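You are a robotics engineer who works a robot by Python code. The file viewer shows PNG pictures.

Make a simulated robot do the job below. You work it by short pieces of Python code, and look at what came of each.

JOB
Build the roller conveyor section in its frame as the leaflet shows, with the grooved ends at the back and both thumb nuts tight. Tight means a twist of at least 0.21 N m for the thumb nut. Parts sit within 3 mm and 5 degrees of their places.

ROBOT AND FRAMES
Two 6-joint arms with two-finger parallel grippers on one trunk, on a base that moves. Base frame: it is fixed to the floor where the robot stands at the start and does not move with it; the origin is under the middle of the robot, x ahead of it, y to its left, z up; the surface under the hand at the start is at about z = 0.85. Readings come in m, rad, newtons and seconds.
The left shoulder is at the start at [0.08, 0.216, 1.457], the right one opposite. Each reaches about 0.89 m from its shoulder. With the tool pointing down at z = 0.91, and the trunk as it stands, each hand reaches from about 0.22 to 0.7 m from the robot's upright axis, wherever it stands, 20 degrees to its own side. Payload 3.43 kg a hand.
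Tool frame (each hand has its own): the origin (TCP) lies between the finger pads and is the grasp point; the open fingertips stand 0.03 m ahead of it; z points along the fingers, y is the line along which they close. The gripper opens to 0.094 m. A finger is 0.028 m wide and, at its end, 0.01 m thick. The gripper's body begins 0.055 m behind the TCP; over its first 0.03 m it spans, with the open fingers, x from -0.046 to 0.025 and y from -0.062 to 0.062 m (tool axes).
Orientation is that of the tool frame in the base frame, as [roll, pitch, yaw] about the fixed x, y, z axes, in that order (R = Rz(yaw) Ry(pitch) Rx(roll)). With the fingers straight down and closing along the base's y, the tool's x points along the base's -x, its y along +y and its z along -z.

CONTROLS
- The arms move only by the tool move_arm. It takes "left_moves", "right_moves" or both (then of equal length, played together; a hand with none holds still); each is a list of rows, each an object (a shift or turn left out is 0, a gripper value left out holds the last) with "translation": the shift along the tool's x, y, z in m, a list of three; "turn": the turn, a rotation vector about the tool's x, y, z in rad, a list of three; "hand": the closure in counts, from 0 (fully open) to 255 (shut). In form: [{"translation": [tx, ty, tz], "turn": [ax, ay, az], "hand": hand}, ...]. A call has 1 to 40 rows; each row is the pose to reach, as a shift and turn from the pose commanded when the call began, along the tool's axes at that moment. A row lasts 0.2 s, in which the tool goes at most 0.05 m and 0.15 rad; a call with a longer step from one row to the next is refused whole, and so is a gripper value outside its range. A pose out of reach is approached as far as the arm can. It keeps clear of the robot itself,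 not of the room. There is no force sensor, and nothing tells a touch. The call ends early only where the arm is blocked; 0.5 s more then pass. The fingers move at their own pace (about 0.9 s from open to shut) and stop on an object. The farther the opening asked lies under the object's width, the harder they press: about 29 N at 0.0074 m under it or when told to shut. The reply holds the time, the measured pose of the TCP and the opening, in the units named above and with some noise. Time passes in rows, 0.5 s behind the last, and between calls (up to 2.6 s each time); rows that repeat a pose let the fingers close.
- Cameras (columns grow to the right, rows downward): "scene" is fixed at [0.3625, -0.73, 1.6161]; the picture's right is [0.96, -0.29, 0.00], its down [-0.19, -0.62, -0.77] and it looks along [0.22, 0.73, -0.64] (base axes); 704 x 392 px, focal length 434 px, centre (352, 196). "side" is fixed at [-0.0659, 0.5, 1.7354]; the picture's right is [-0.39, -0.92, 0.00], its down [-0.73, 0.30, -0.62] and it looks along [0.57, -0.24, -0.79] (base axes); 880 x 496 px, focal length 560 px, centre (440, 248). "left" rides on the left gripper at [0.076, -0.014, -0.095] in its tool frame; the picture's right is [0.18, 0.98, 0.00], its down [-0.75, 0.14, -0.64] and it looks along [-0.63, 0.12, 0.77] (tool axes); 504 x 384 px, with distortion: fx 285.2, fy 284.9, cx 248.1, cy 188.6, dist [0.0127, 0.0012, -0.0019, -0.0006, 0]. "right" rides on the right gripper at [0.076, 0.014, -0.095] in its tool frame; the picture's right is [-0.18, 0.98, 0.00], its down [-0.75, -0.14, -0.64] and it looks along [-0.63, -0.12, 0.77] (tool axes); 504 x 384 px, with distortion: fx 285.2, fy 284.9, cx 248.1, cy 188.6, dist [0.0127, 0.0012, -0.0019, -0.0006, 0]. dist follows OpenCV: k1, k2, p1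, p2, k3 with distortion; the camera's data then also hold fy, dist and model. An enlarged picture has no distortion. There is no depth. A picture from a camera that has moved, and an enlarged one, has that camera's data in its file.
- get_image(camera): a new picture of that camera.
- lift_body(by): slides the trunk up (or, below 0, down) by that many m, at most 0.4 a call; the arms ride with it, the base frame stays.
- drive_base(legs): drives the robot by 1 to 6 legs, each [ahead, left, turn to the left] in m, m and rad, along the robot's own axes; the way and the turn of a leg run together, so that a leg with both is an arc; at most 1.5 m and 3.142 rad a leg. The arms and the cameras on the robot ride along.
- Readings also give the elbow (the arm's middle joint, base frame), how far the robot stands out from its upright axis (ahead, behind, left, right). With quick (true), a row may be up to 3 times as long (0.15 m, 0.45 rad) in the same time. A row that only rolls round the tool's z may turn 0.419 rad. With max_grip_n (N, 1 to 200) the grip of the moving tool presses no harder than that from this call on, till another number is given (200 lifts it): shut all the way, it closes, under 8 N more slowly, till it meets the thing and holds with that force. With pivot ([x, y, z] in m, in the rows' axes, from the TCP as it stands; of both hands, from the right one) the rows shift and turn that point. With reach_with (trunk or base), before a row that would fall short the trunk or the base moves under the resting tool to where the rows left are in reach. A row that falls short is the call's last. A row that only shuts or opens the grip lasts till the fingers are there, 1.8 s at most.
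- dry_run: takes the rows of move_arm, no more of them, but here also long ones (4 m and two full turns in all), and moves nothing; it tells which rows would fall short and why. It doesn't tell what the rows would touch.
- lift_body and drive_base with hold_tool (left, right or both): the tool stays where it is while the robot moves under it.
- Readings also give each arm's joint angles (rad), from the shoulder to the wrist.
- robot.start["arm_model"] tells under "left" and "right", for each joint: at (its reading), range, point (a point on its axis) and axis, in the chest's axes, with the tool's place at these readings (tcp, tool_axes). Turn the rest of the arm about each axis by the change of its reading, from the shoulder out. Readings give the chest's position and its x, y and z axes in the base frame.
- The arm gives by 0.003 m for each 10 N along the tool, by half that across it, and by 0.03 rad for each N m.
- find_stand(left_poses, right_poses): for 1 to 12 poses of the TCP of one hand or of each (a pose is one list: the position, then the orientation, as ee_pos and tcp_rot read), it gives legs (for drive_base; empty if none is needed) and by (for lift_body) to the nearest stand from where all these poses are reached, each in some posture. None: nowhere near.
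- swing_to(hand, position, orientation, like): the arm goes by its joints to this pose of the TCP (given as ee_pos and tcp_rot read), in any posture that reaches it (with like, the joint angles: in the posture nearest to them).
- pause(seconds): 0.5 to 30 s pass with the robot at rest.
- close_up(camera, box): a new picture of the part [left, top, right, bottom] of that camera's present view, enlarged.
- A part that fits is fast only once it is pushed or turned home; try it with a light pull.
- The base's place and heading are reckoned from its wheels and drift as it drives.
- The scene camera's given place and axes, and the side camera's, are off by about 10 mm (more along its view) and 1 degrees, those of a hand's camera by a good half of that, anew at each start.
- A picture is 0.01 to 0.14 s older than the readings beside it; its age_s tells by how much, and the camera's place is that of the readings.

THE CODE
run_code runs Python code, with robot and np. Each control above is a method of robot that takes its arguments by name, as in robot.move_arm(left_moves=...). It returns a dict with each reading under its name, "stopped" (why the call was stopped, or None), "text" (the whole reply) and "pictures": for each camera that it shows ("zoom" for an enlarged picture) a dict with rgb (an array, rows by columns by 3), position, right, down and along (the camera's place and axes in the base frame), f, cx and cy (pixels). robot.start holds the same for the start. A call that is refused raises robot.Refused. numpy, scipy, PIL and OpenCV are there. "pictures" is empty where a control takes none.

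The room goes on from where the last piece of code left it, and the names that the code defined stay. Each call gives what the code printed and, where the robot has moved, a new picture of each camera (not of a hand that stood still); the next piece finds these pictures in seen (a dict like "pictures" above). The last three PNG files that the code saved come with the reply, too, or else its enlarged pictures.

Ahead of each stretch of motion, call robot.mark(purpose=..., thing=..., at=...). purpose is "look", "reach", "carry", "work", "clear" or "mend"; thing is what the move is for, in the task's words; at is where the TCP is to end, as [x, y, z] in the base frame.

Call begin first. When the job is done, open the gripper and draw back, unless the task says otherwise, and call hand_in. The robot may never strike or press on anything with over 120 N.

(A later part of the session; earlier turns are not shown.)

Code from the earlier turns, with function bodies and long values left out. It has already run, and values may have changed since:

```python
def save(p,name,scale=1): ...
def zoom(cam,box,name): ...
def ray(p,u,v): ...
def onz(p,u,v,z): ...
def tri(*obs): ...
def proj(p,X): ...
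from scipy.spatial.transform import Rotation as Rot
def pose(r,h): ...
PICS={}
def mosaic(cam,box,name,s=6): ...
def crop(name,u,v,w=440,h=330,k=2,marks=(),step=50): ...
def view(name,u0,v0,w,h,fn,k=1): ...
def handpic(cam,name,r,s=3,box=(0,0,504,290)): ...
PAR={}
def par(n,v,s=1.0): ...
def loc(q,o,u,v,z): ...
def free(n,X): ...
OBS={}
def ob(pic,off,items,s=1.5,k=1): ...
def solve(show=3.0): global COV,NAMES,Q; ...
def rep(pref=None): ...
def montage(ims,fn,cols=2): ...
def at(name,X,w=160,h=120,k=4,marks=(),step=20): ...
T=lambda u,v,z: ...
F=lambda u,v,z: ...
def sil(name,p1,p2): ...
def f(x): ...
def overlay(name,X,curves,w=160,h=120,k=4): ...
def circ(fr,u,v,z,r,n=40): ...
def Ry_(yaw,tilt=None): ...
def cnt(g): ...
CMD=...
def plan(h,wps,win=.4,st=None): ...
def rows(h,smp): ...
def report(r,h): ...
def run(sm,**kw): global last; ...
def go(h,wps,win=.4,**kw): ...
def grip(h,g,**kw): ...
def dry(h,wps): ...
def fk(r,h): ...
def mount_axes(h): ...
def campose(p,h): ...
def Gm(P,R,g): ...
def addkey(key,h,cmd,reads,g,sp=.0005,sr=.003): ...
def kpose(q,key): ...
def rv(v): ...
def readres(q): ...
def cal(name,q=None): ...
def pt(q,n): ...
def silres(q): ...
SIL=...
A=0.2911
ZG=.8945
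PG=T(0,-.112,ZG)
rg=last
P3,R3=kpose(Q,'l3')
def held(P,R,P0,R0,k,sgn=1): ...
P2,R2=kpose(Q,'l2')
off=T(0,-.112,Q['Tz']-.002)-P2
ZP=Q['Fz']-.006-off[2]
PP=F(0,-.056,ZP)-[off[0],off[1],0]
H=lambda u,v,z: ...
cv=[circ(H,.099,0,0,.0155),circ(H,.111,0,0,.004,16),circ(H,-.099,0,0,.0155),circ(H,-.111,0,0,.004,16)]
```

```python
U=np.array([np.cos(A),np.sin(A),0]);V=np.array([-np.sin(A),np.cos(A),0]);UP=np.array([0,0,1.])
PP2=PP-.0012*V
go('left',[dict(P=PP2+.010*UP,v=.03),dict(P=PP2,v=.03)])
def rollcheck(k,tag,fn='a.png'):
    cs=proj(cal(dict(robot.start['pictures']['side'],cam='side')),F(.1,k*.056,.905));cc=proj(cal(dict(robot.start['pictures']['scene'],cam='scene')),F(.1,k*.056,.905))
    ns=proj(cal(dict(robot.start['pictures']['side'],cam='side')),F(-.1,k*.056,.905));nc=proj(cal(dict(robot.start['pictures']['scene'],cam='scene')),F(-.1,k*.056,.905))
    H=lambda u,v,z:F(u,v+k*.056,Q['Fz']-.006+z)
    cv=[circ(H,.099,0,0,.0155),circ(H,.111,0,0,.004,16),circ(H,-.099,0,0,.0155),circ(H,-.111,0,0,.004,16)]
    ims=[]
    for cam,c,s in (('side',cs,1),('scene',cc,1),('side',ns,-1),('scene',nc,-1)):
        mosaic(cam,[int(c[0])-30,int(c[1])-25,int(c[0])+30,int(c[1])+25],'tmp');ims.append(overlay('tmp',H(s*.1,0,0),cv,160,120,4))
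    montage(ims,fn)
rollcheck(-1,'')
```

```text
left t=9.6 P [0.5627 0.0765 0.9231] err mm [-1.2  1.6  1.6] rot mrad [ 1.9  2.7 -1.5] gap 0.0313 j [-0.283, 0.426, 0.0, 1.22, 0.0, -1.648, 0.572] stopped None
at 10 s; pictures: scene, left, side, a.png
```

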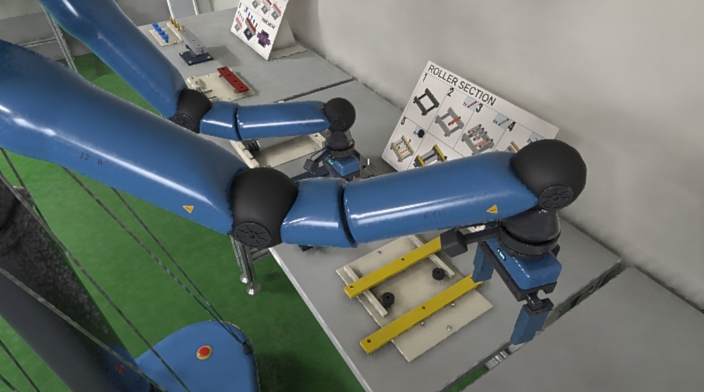

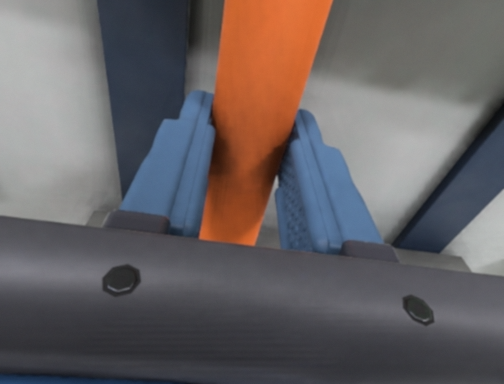

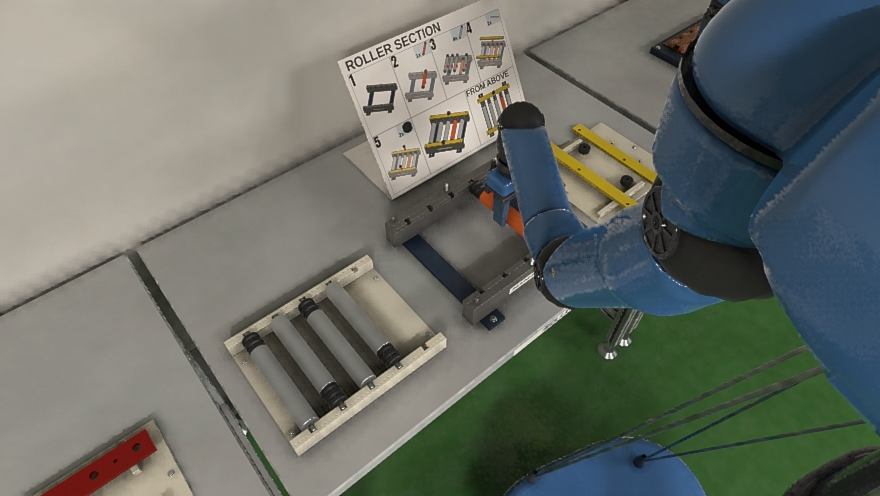

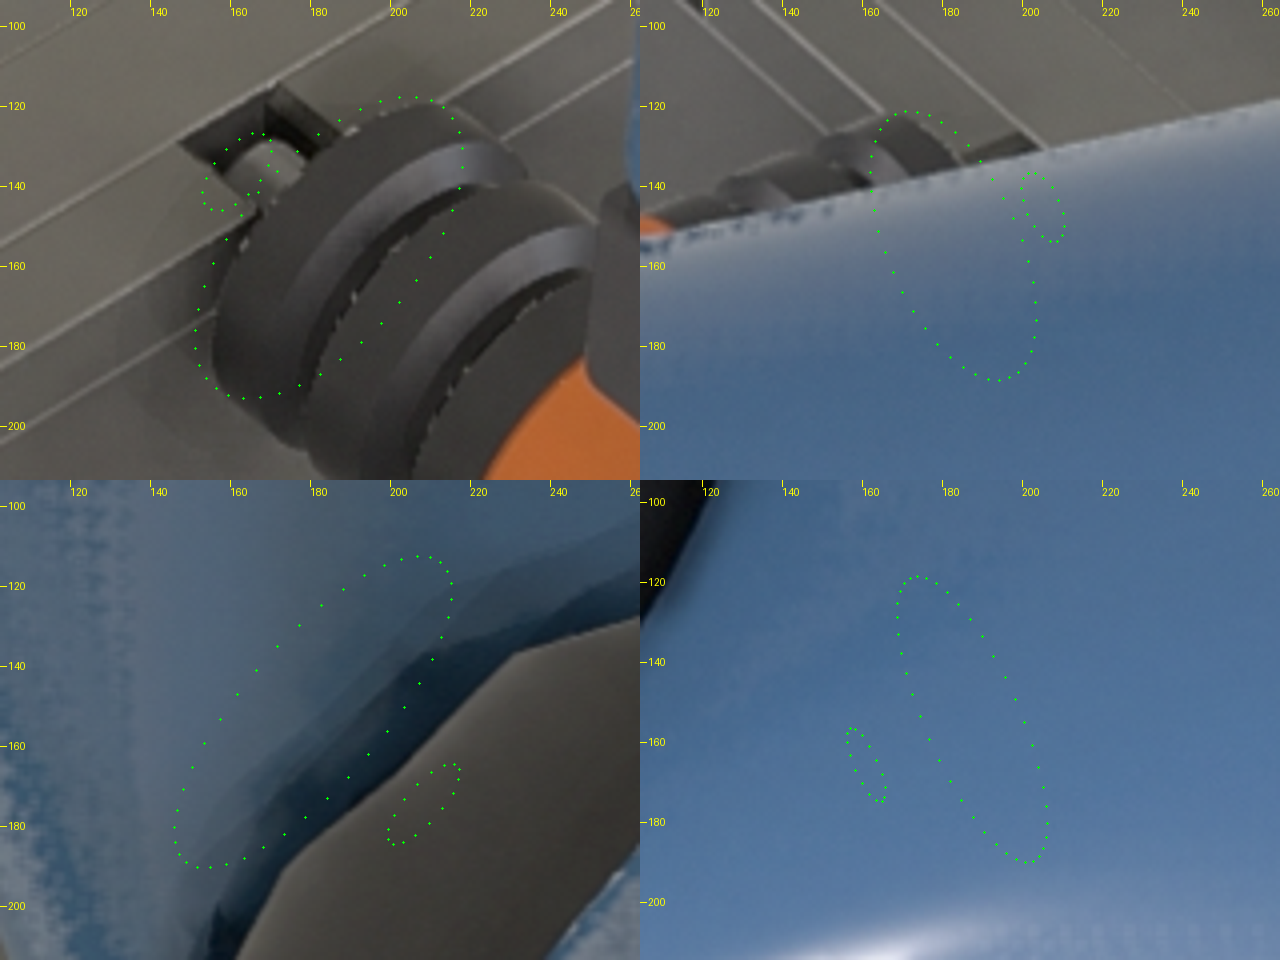

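```python
def L(x): return [float(a) for a in x]
robot.mark(purpose='clear',thing='orange roller',at=L(PP2+.06*UP))
grip('left',.044)
robot.mark(purpose='reach',thing='grey roller',at=L(T(0,-.056,ZG)))
go('left',[dict(P=PP2+.045*UP,v=.15),dict(P=F(0,-.04,.995),yaw=A+.15),dict(P=T(0,-.075,.995),yaw=A+np.pi-.25,g=.046),dict(P=T(0,-.056,.955),yaw=A+np.pi)])
handpic('left','L5',last);mosaic('side',[290,250,450,380],'S5');mosaic('scene',[215,95,345,175],'C5')
print(campose(PICS['L5'],'left')[0]-CMD['left']['P'],fk(last,'left')[0]+[0,0,1.456]-CMD['left']['P'])
addkey('l5','left',CMD['left'],[pose(last,'left'),campose(PICS['L5'],'left')],last['left_finger_gap'],sp=.001);PICS['L5']['key']='l5'
for a in 'xyz': Q['l5_e'+a]=0;Q['l5_er'+a]=0
rollcheck(-1,'')
view('L5',0,0,1512,870,'b.png')
P,R=kpose(Q,'l5')
montage([at('S5',P+[0,0,-.02],240,200,3,Gm(P,R,.0457)),at('C5',P+[0,0,-.02],180,150,4,Gm(P,R,.0457))],'c.png')
for k in (-2,-1,0,1,2): print(k,[proj(cal('L5'),pt(Q,('T','slot',-1,k,s))) for s in(-1,1)])
```

```text
left t=11.3 P [0.5623 0.0756 0.9219] err mm [-1.6  0.7  0.4] rot mrad [ 1.9  2.7 -1.5] gap 0.0442 j [-0.283, 0.426, 0.0, 1.215, -0.002, -1.642, 0.572] stopped None
left t=16.9 P [0.4504 0.4174 0.9548] err mm [-0.8  0.3 -0.2] rot mrad [-1.2 -1.4 -1.1] gap 0.0453 j [0.499, 0.195, 0.0, 1.653, 0.002, -1.847, 2.932] stopped None
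[ 0.001   0.0016 -0.0017] [-0.0006  0.0003 -0.0007]
-2 [array([884.1983, 701.5343]), array([843.1834, 696.2648])]
-1 [array([687.406 , 676.2508]), array([643.9482, 670.6674])]
0 [array([478.7508, 649.4431]), array([432.6251, 643.5169])]
1 [array([257.1266, 620.9692]), array([208.0795, 614.6677])]
2 [array([ 21.2854, 590.6688]), array([-30.9696, 583.9551])]
at 17 s; pictures: scene, left, side, a.png, b.png, c.png
```

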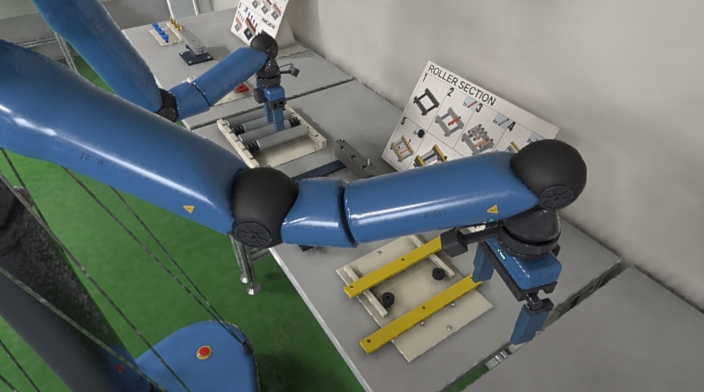

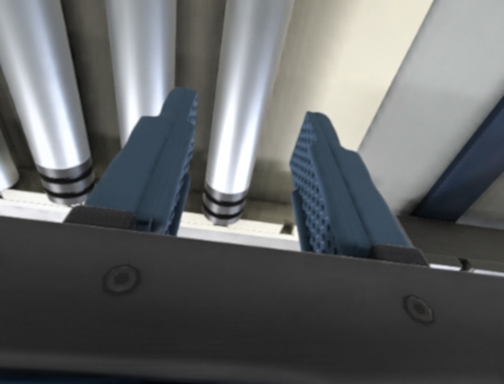

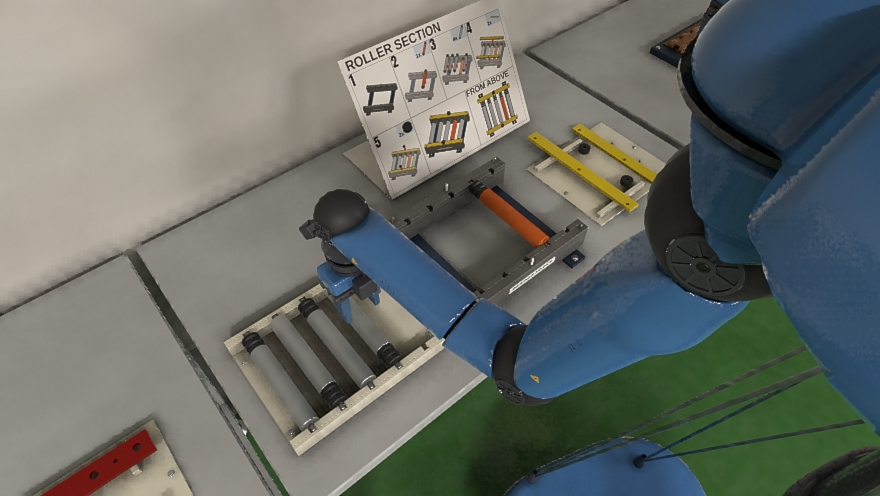

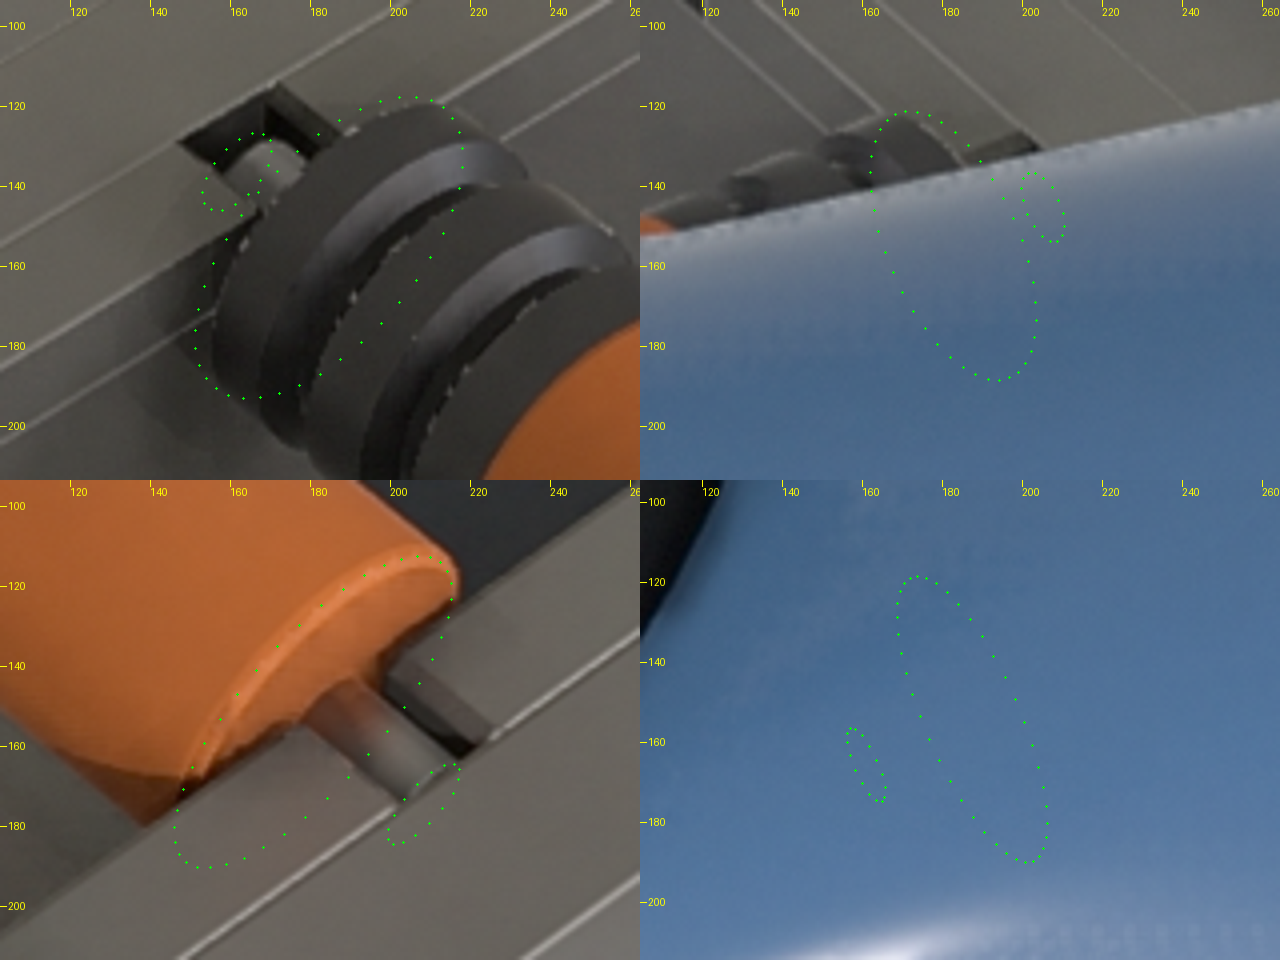

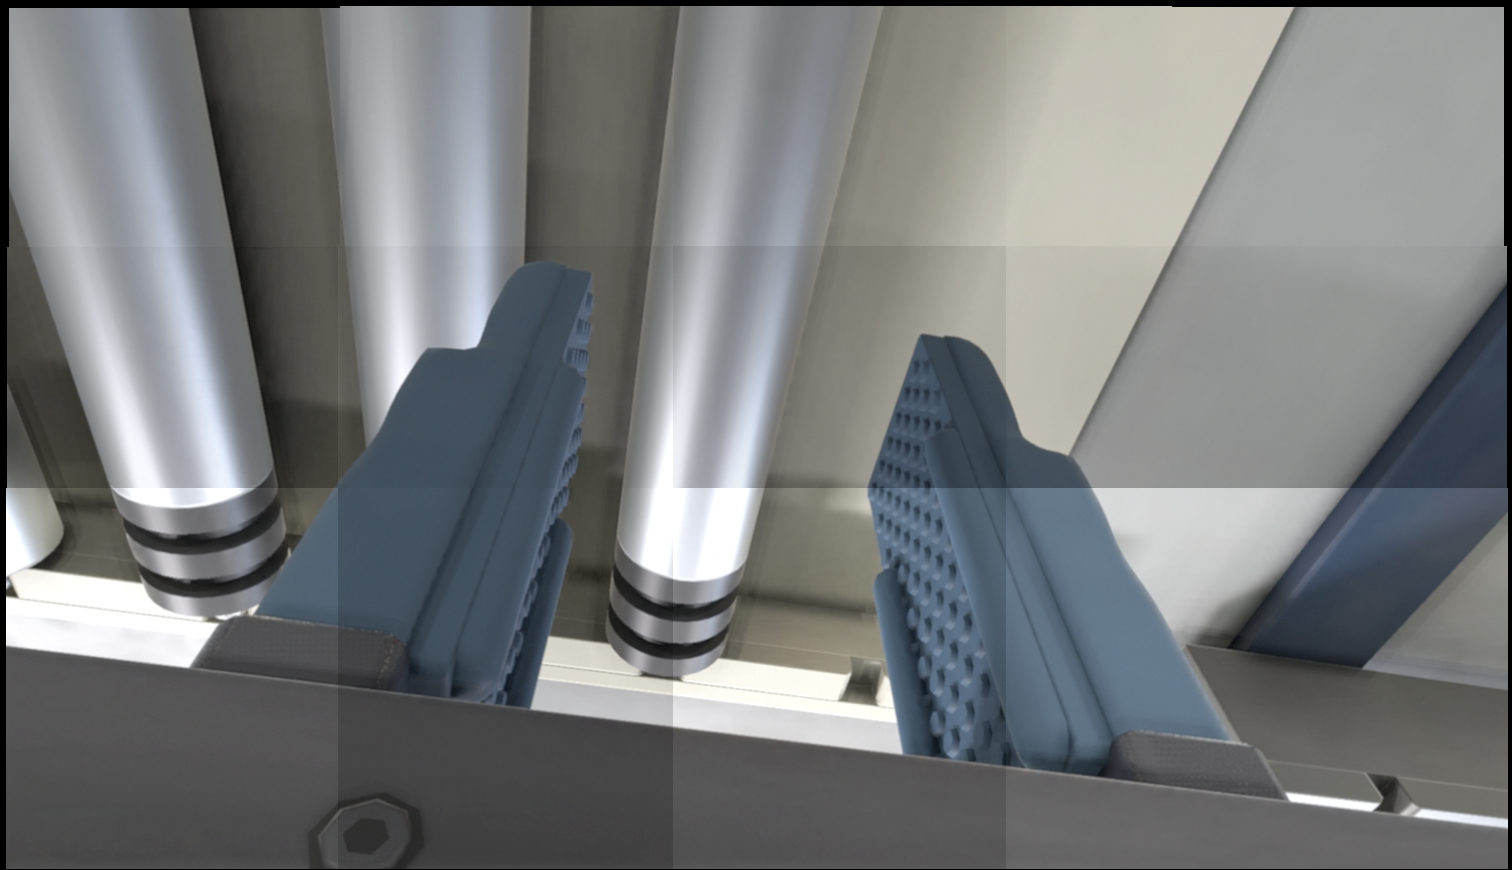

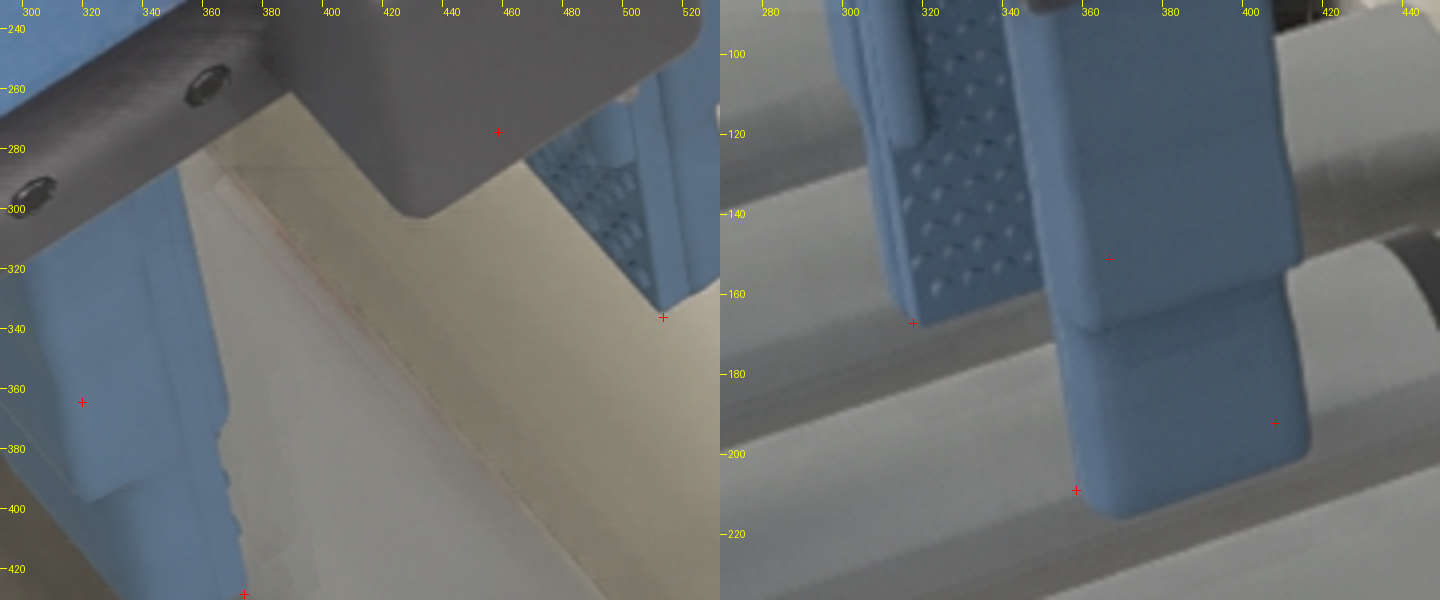

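```python
ob('L5',(0,0),{('T','slot',-1,-2,1):(839,700),('T','slot',-1,-2,-1):(880,706),('T','slot',-1,-1,1):(641,674),('T','slot',-1,-1,-1):(683,680),('G','l5',1,-1):(591,272),('G','l5',1,1):(922,334),('G','l5',-1,1):(867,491),('F','slot',-1,2,1):(1371,808),('F','slot',-1,2,-1):(1423,815)})
ob('S5',(0,0),{('G','l5',-1,1):(513,334.5)});ob('C5',(0,0),{('G','l5',-1,-1):(319,168.5)})
SIL+=[('L5',(679,15),'T',-1),('L5',(617,535),'T',-1),('L5',(881,15),'T',-1),('L5',(746,558),'T',-1)]
solve();rep(('T','F','l5_e','R','left'))
A=(Q['Ta']+Q['Fa'])/2;print(A)
e5=np.array([Q['l5_e'+a] for a in 'xyz'])
PG=T(0,-.056,ZG)-[e5[0],e5[1],0]
go('left',[dict(P=PG+.03*UP,yaw=A+np.pi,v=.15),dict(P=PG,v=.1)])
grip('left',.02)
def place_pt(k): return F(.0004,k*.056-.001,.9215)
PP=place_pt(-2)
robot.mark(purpose='carry',thing='grey roller',at=L(PP))
go('left',[dict(P=PG+.025*UP,v=.1),dict(P=T(0,-.056,.975)),dict(P=T(0,-.075,1.0),yaw=A+np.pi-.25),dict(P=F(0,-.09,1.0),yaw=A+.12),dict(P=PP+.05*UP,yaw=A),dict(P=PP+.0135*UP,v=.08)])
def rollcheck(k,dz=0,fn='a.png'):
    H=lambda u,v,z:F(u,v+k*.056,Q['Fz']-.006+z+dz)
    cv=[circ(H,.0985,0,0,.015),circ(H,.110,0,0,.004,16),circ(H,-.0985,0,0,.015),circ(H,-.110,0,0,.004,16)]
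    ims=[]
    for s in (1,-1):
      for cam in ('side','scene'):
        c=proj(cal(dict(robot.start['pictures'][cam],cam=cam)),H(s*.1,0,0))
        mosaic(cam,[int(c[0])-30,int(c[1])-25,int(c[0])+30,int(c[1])+25],'tmp');ims.append(overlay('tmp',H(s*.1,0,0),cv,160,120,4))
    montage(ims,fn)
rollcheck(-2,.0135)
print(campose(robot.get_image(camera='left')['pictures']['left'],'left')[0]-CMD['left']['P'],fk(last,'left')[0]+[0,0,1.456]-CMD['left']['P'])
```

```text
res ('L0', ('G', 'l0', 1, -1)) [-3.7 -0.4]
  res ('S0', ('T', 'Hs', -1, -1)) [3.8 0.2]
  res ('L3', ('T', 'Hi', 1, -1)) [4.9 0.5]
  res ('S3', ('F', 'Hs', -1, 1)) [-0.3 -6.6]
  res ('L5', ('F', 'slot', -1, 2, 1)) [-4.2  8.3]
  res ('L5', ('F', 'slot', -1, 2, -1)) [-19.5   5.5]
rms 1.1070349531410715
left_tx -0.0006(0.3); left_rx 0.0071(2.5); left_ty 0.0059(0.6); left_ry 0.0051(1.8); left_tz 0.0193(0.7); left_rz 0.0005(1.3); Tx 0.4351(0.4); Ty 0.4711(0.4); Ta 0.2910(1.3); Tz 0.8782(0.9); THo 0.1185(0.3); THs 0.1127(0.3); THi 0.1024(0.3); TW 0.1496(0.2); Tp 0.0560(0.1); Tm 0.0060(0.1); Fx 0.5485(0.5); Fy 0.1296(0.4); Fa 0.2911(1.3); Fz 0.9082(0.9); FHo 0.1295(0.4); FHs 0.1115(0.2); FHi 0.1021(0.3); FW 0.1498(0.3); Fp 0.0559(0.1); Fm 0.0054(0.2); FHp 0.1213(0.2); FWp 0.1350(0.2); Fstud 0.0180(0.5); Fpin 0.0111(0.5); left_rbx -0.0000(0.4); left_rby 0.0006(0.4); left_rbz -0.0004(0.4); Rr 0.0156(0.1); Rdz -0.0018(0.3); l5_ex 0.0000(0.5); l5_erx -0.0018(0.8); l5_ey -0.0007(0.4); l5_ery -0.0022(0.8); l5_ez -0.0006(0.5); l5_erz -0.0026(1.0)
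0.2910922639865048
left t=18.2 P [0.4515 0.4187 0.8944] err mm [ 0.4  0.6 -0.1] rot mrad [-1.2 -1.4 -4.1] gap 0.0453 j [0.503, 0.185, 0.0, 1.48, 0.002, -1.663, 2.927] stopped None
left t=18.9 P [0.4513 0.4188 0.8962] err mm [0.2 0.7 1.7] rot mrad [-1.2 -1.4 -4.1] gap 0.0312 j [0.501, 0.187, 0.0, 1.478, 0.002, -1.665, 2.927] stopped None
left t=25.0 P [0.5808 0.0221 0.935 ] err mm [-0.6  0.7  0. ] rot mrad [0.9 2.4 4.5] gap 0.0312 j [-0.37, 0.541, 0.0, 1.07, 0.0, -1.613, 0.667] stopped None
[ 0.0002 -0.0008  0.0003] [-0.0012  0.0002  0.0005]
at 25 s; pictures: scene, left, side, a.png
```

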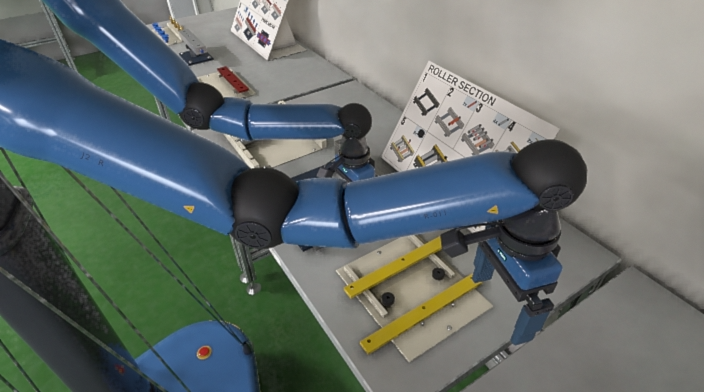

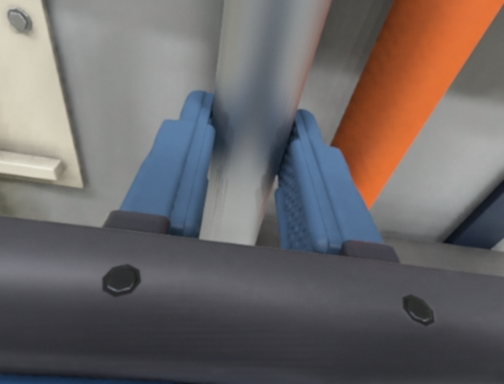

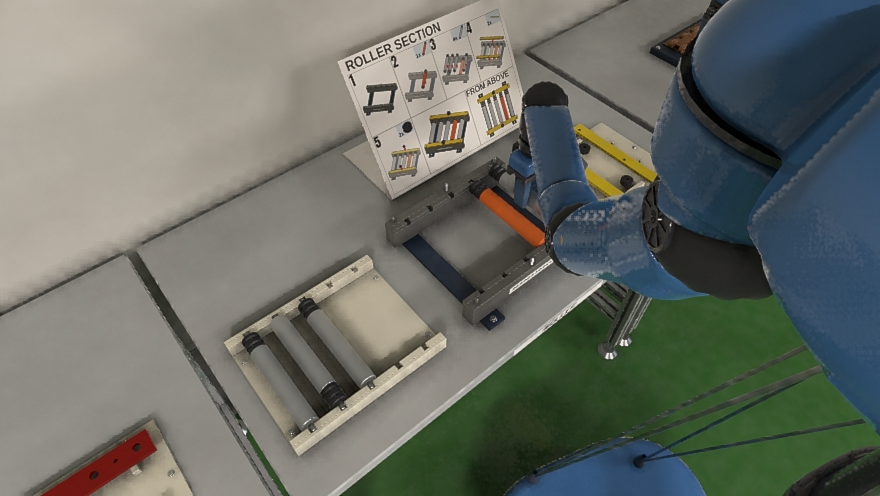

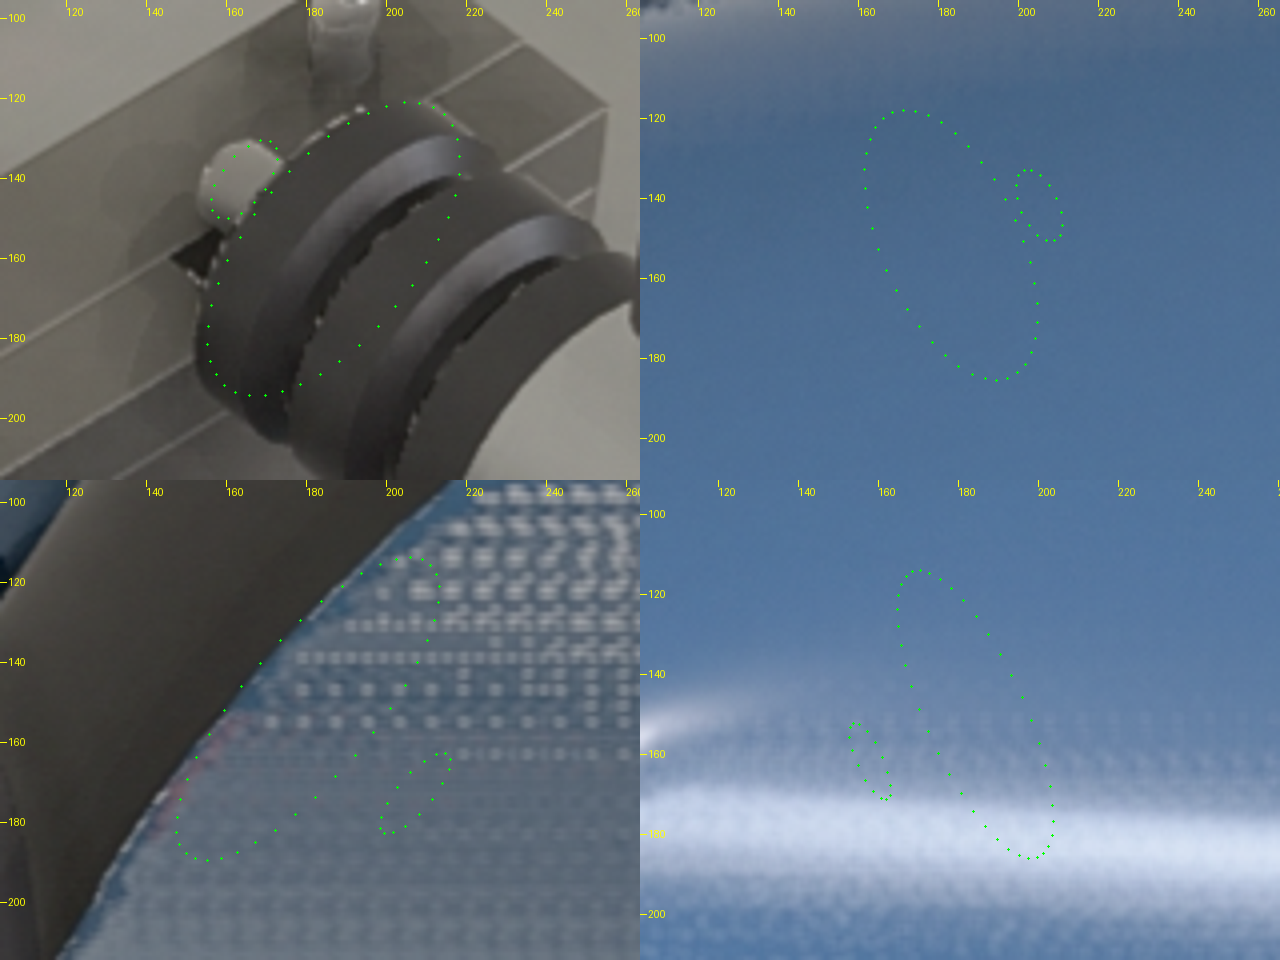

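```python
for k in [('L5',('F','slot',-1,2,1)),('L5',('F','slot',-1,2,-1)),('S3',('F','Hs',-1,1))]: OBS.pop(k)
solve();rep(('T','F','l5_e'))
print(place_pt(-2)-PP)
PP=PP-.0004*U
go('left',[dict(P=PP,yaw=A-.002,v=.03)])
rollcheck(-2)
```

```text
res ('S3', ('F', 'pin', -1, 1, 0)) [0.  3.3]
rms 0.5812635433683626
Tx 0.4349(0.4); Ty 0.4710(0.4); Ta 0.2918(1.3); Tz 0.8786(0.9); THo 0.1187(0.3); THs 0.1128(0.3); THi 0.1025(0.3); TW 0.1498(0.2); Tp 0.0561(0.1); Tm 0.0060(0.1); Fx 0.5474(0.5); Fy 0.1294(0.4); Fa 0.2916(1.3); Fz 0.9096(0.9); FHo 0.1296(0.4); FHs 0.1119(0.2); FHi 0.1022(0.3); FW 0.1495(0.3); Fp 0.0560(0.1); Fm 0.0054(0.2); FHp 0.1213(0.2); FWp 0.1349(0.2); Fstud 0.0181(0.5); Fpin 0.0111(0.5); l5_ex 0.0006(0.5); l5_erx -0.0015(0.8); l5_ey -0.0006(0.4); l5_ery -0.0019(0.8); l5_ez -0.0005(0.5); l5_erz -0.0012(0.8)
[-0.0011 -0.0002  0.    ]
left t=26.5 P [0.5801 0.0216 0.924 ] err mm [-0.9  0.3  2.5] rot mrad [-1.9 12.   0.5] gap 0.0312 j [-0.367, 0.55, 0.0, 1.019, 0.007, -1.58, 0.654] stopped None
at 26 s; pictures: scene, left, side, a.png
```

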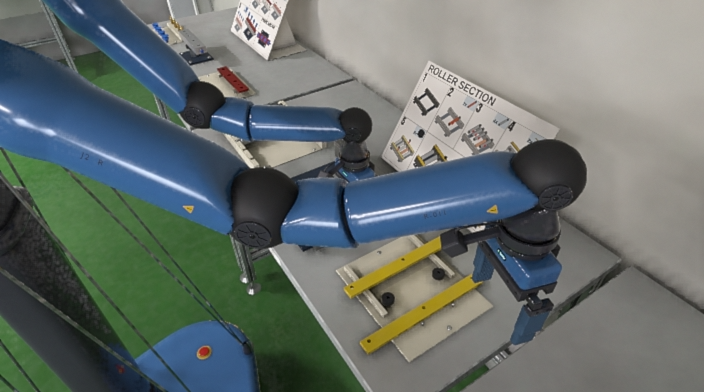

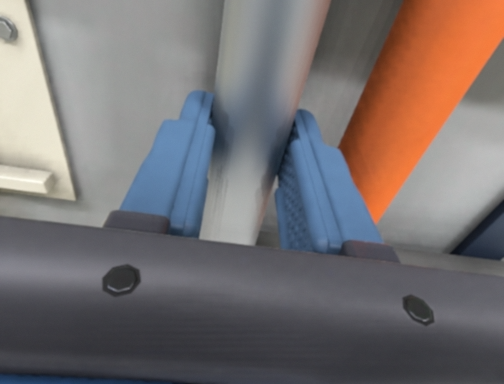

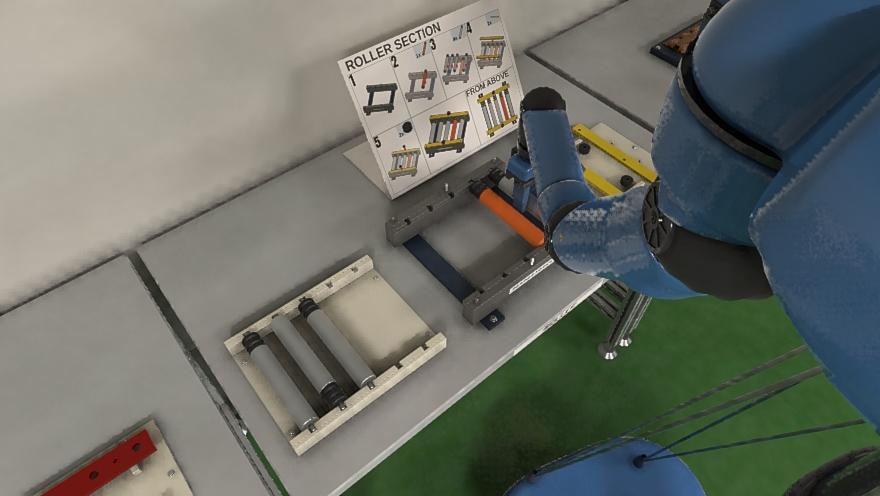

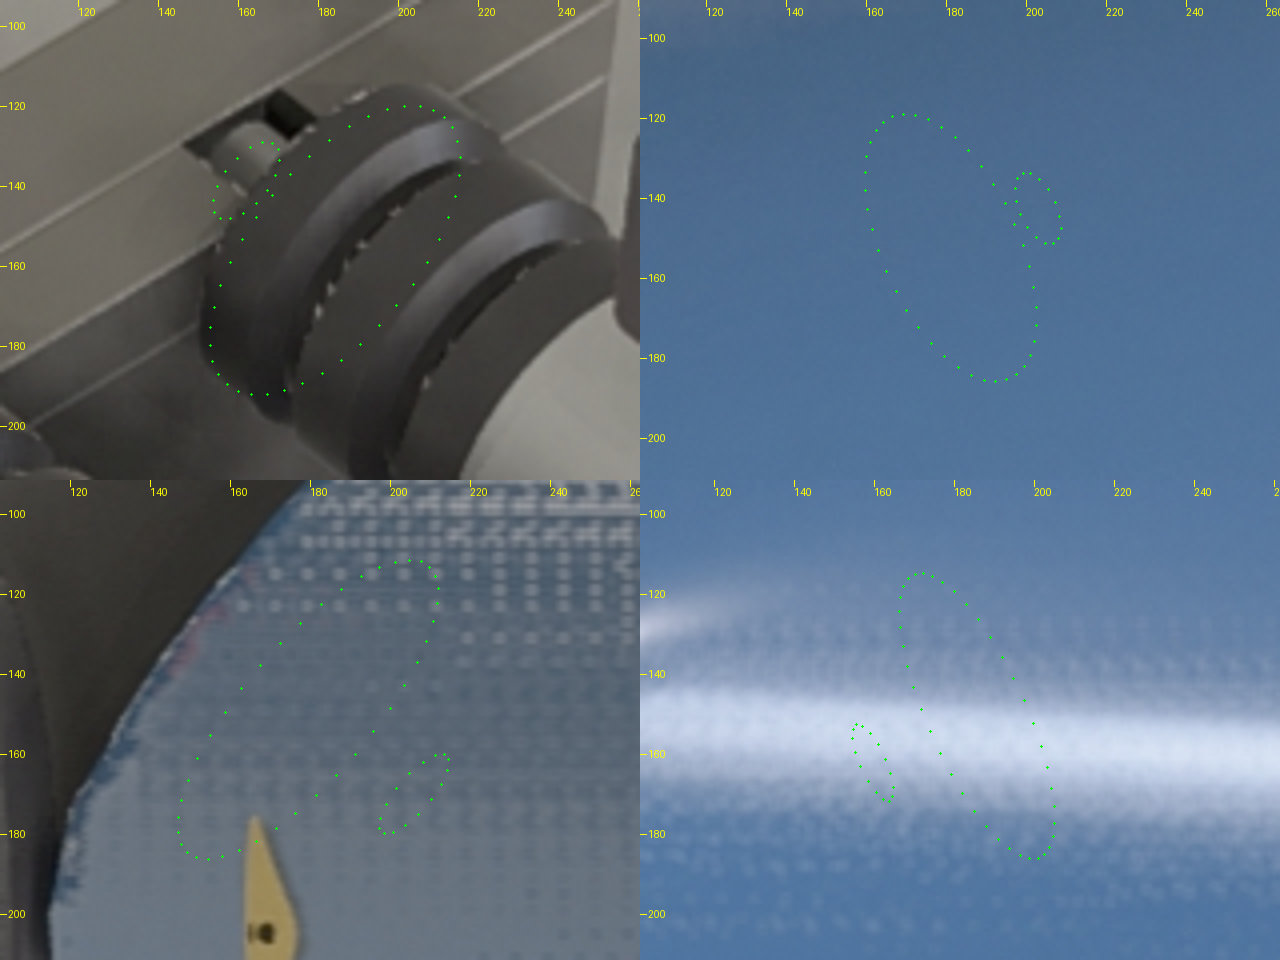

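```python
handpic('left','L6',last);mosaic('side',[455,145,560,215],'S6')
P,R=campose(PICS['L6'],'left');print(P-CMD['left']['P'],Rot.from_matrix(R@Ry_(CMD['left']['yaw']).T).as_rotvec(),fk(last,'left')[0]+[0,0,1.456]-CMD['left']['P'])
def edge_x(name,y,x0,x1):
    a=PICS[name]['rgb'][y-3:y+4,x0:x1].astype(float).mean(0);g=np.linalg.norm(a[2:]-a[:-2],axis=1);i=int(np.argmax(g));lo,hi=max(i-2,0),i+3
    return x0+1+float((g[lo:hi]*np.arange(lo,lo+len(g[lo:hi]))).sum()/g[lo:hi].sum())
for nm in('L3','L4','L6'): print(nm,[round(edge_x(nm,*a),1) for a in ((20,655,700),(20,965,1020),(200,630,670),(200,905,960),(700,585,620),(700,755,790))])
view('L6',0,0,1512,870,'a.png');view('S6',0,0,630,420,'b.png',2)
```

```text
[-0.002   0.0009  0.002 ] [-0.0031  0.013  -0.0001] [-0.0012  0.0007  0.0027]
L3 [673.0, 990.9, 652.7, 933.0, 599.2, 774.1]
L4 [672.4, 991.0, 652.2, 933.7, 599.2, 774.2]
L6 [672.9, 986.3, 651.7, 930.4, 599.4, 775.0]
at 26 s; pictures: a.png, b.png
```

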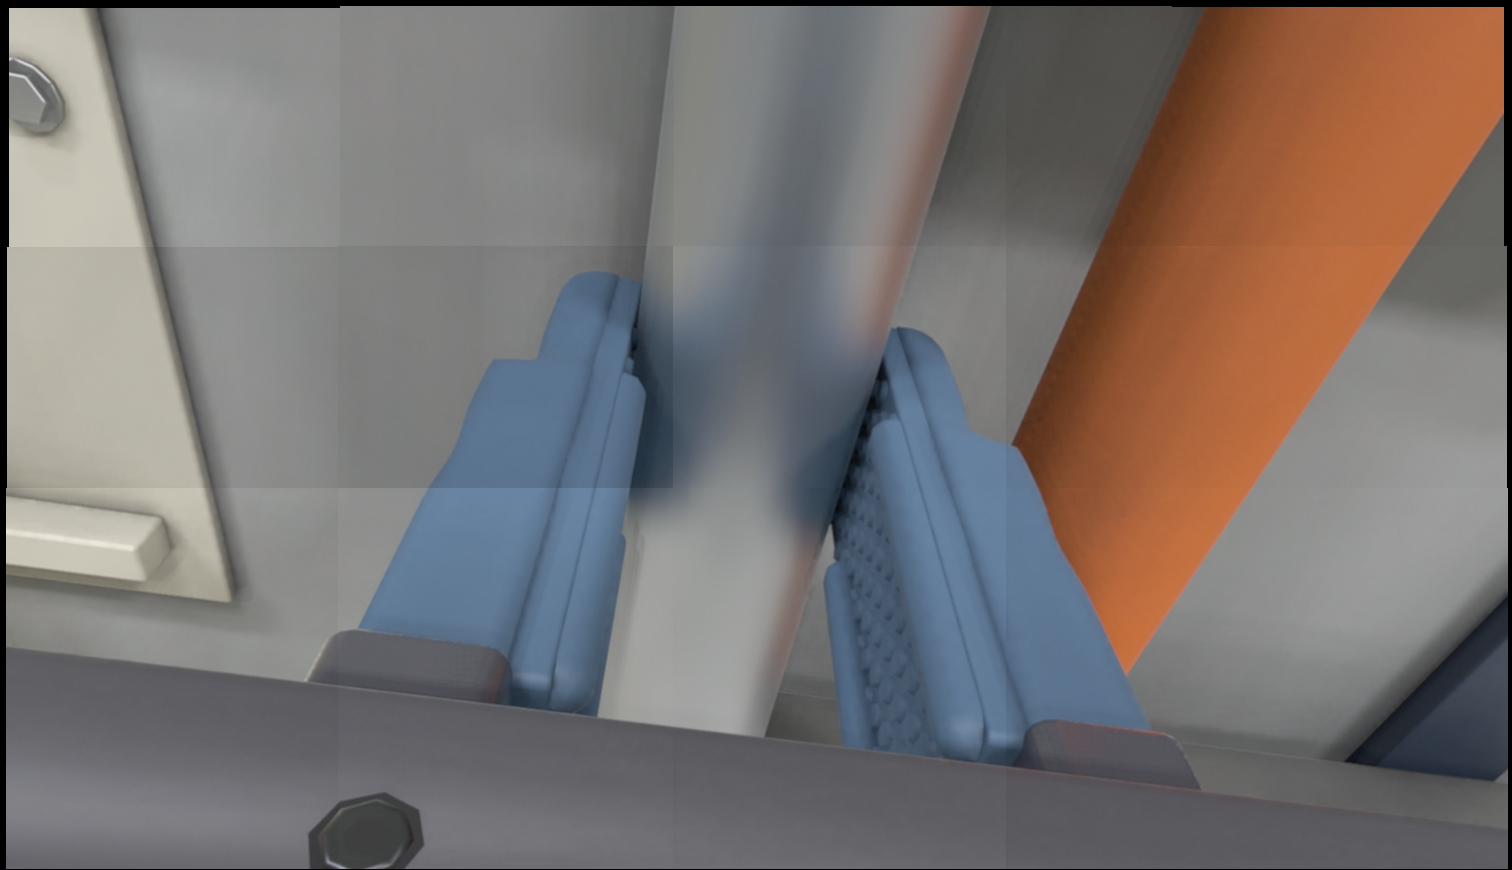

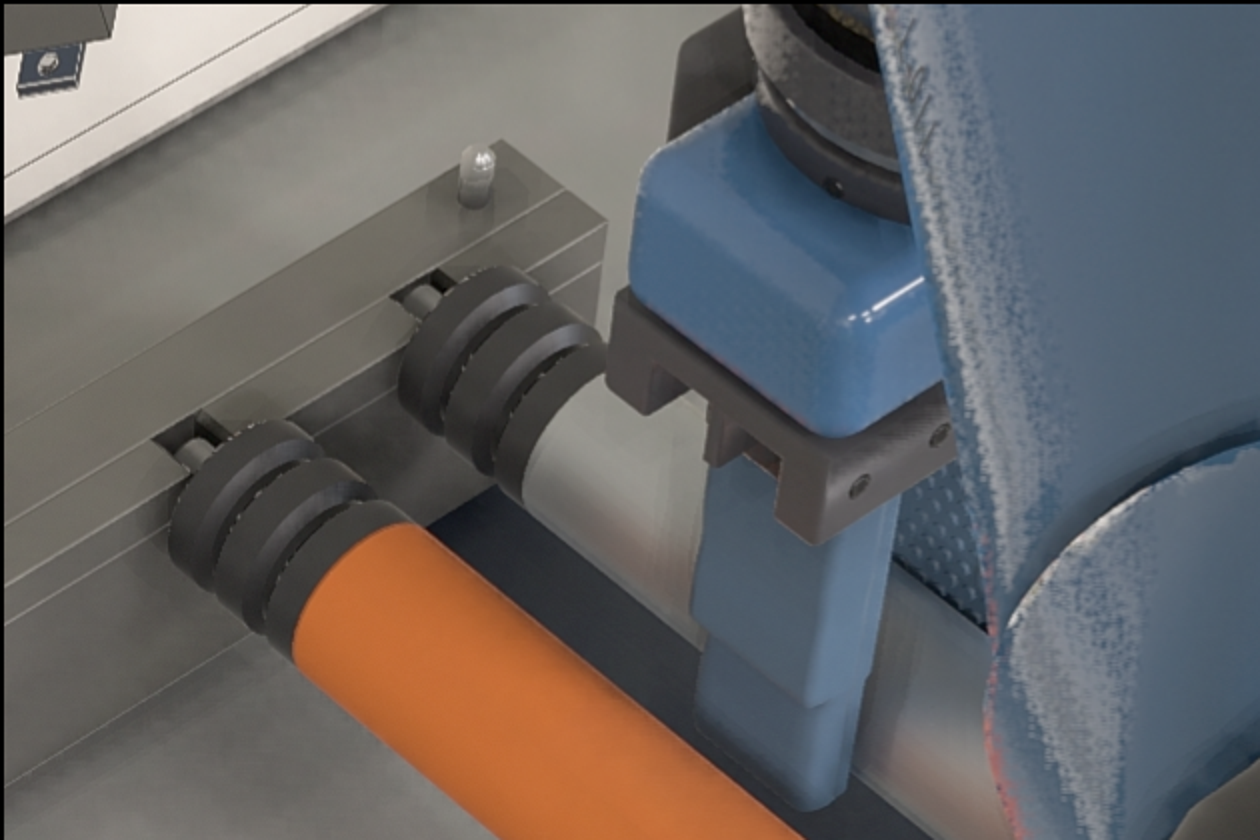

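```python
robot.mark(purpose='clear',thing='grey roller',at=L(PP+.06*UP))
grip('left',.044)
PG=T(0,0,ZG)
robot.mark(purpose='reach',thing='grey roller',at=L(PG))
A=.2915
go('left',[dict(P=PP+.04*UP,v=.15),dict(P=F(0,-.085,.985),yaw=A),dict(P=T(0,-.04,.985),g=.046),dict(P=PG+.05*UP),dict(P=PG,v=.12)])
rollcheck(-2)
print(campose(robot.get_image(camera='left')['pictures']['left'],'left')[0]-CMD['left']['P'],fk(last,'left')[0]+[0,0,1.456]-CMD['left']['P'])
```

```text
left t=27.2 P [0.5815 0.0215 0.9223] err mm [0.5 0.2 0.8] rot mrad [ 3.   6.1 -0.5] gap 0.0442 j [-0.37, 0.546, 0.0, 1.023, -0.002, -1.573, 0.66] stopped None
left t=31.0 P [0.4351 0.4705 0.8951] err mm [ 0.2 -0.5  0.6] rot mrad [ 1.9  2.7 -3.9] gap 0.045 j [0.621, 0.229, 0.0, 1.424, -0.005, -1.653, -0.333] stopped None
[0.0005 0.001  0.0005] [0.0004 0.0002 0.0014]
at 31 s; pictures: scene, left, side, a.png
```

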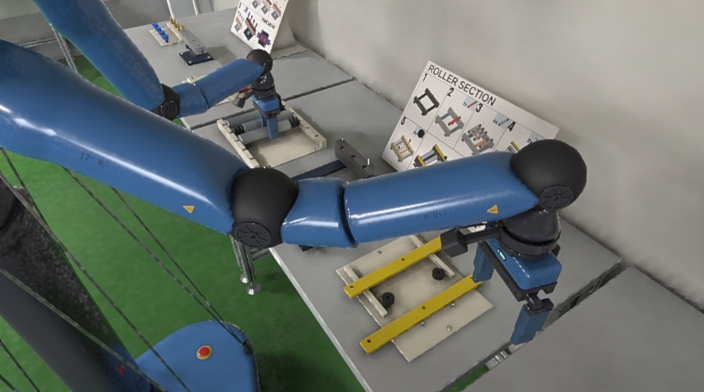

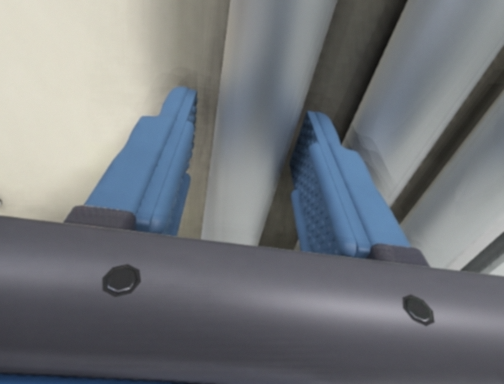

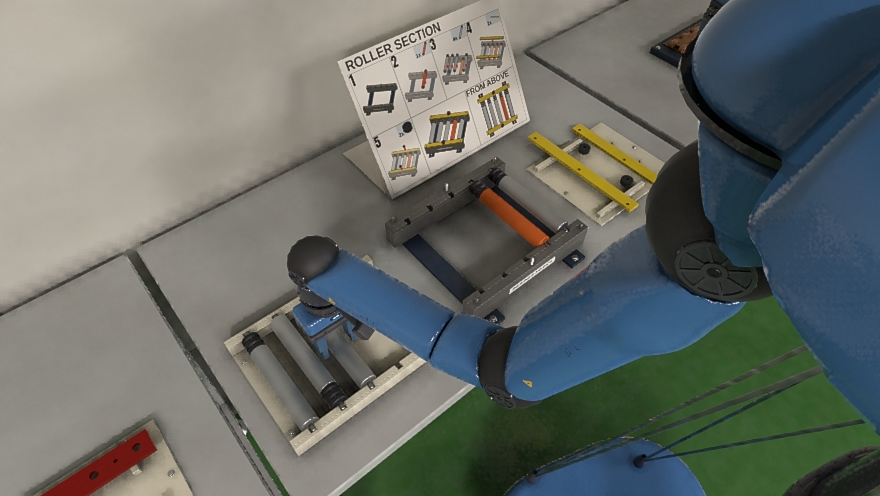

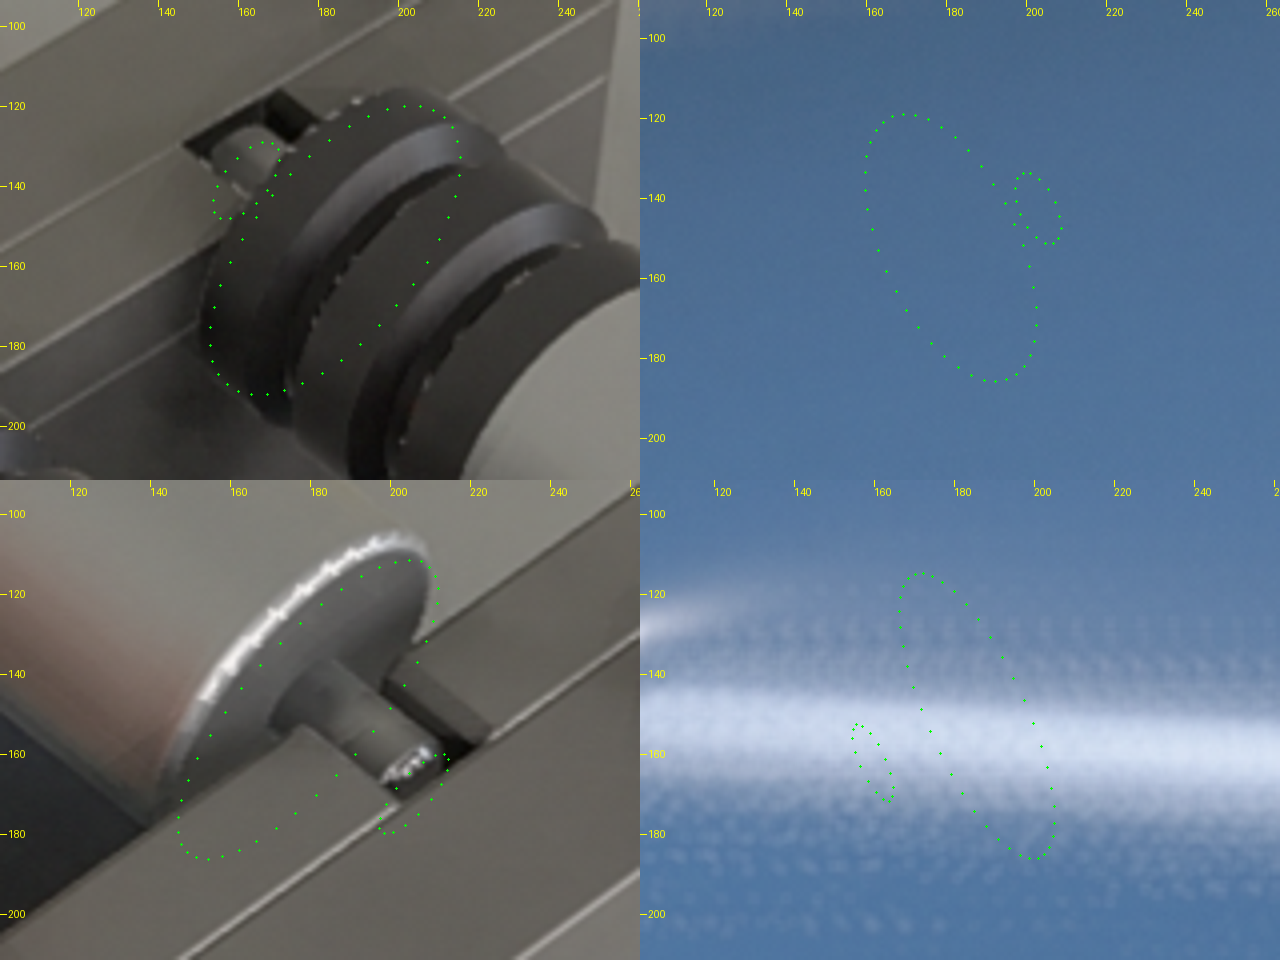

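```python
mosaic('side',[455,145,600,265],'S7')
ims=[]
for k,du in ((-1,-.001),(-2,.0013)):
    H=lambda u,v,z:F(u+du,v+k*.056,Q['Fz']-.0055+z)
    cv=[circ(H,.0975,0,0,.015),circ(H,.0645,0,0,.016),circ(H,.110,0,0,.004,16),circ(H,-.0975,0,0,.0155),circ(H,-.098,0,0,.004,16)]
    ims+=[overlay('S7',H(.088,0,0),cv,180,150,4),overlay('S7',H(-.1,0,0),cv,180,150,4)]
montage(ims,'a.png')
```

```text
at 31 s; pictures: a.png
```

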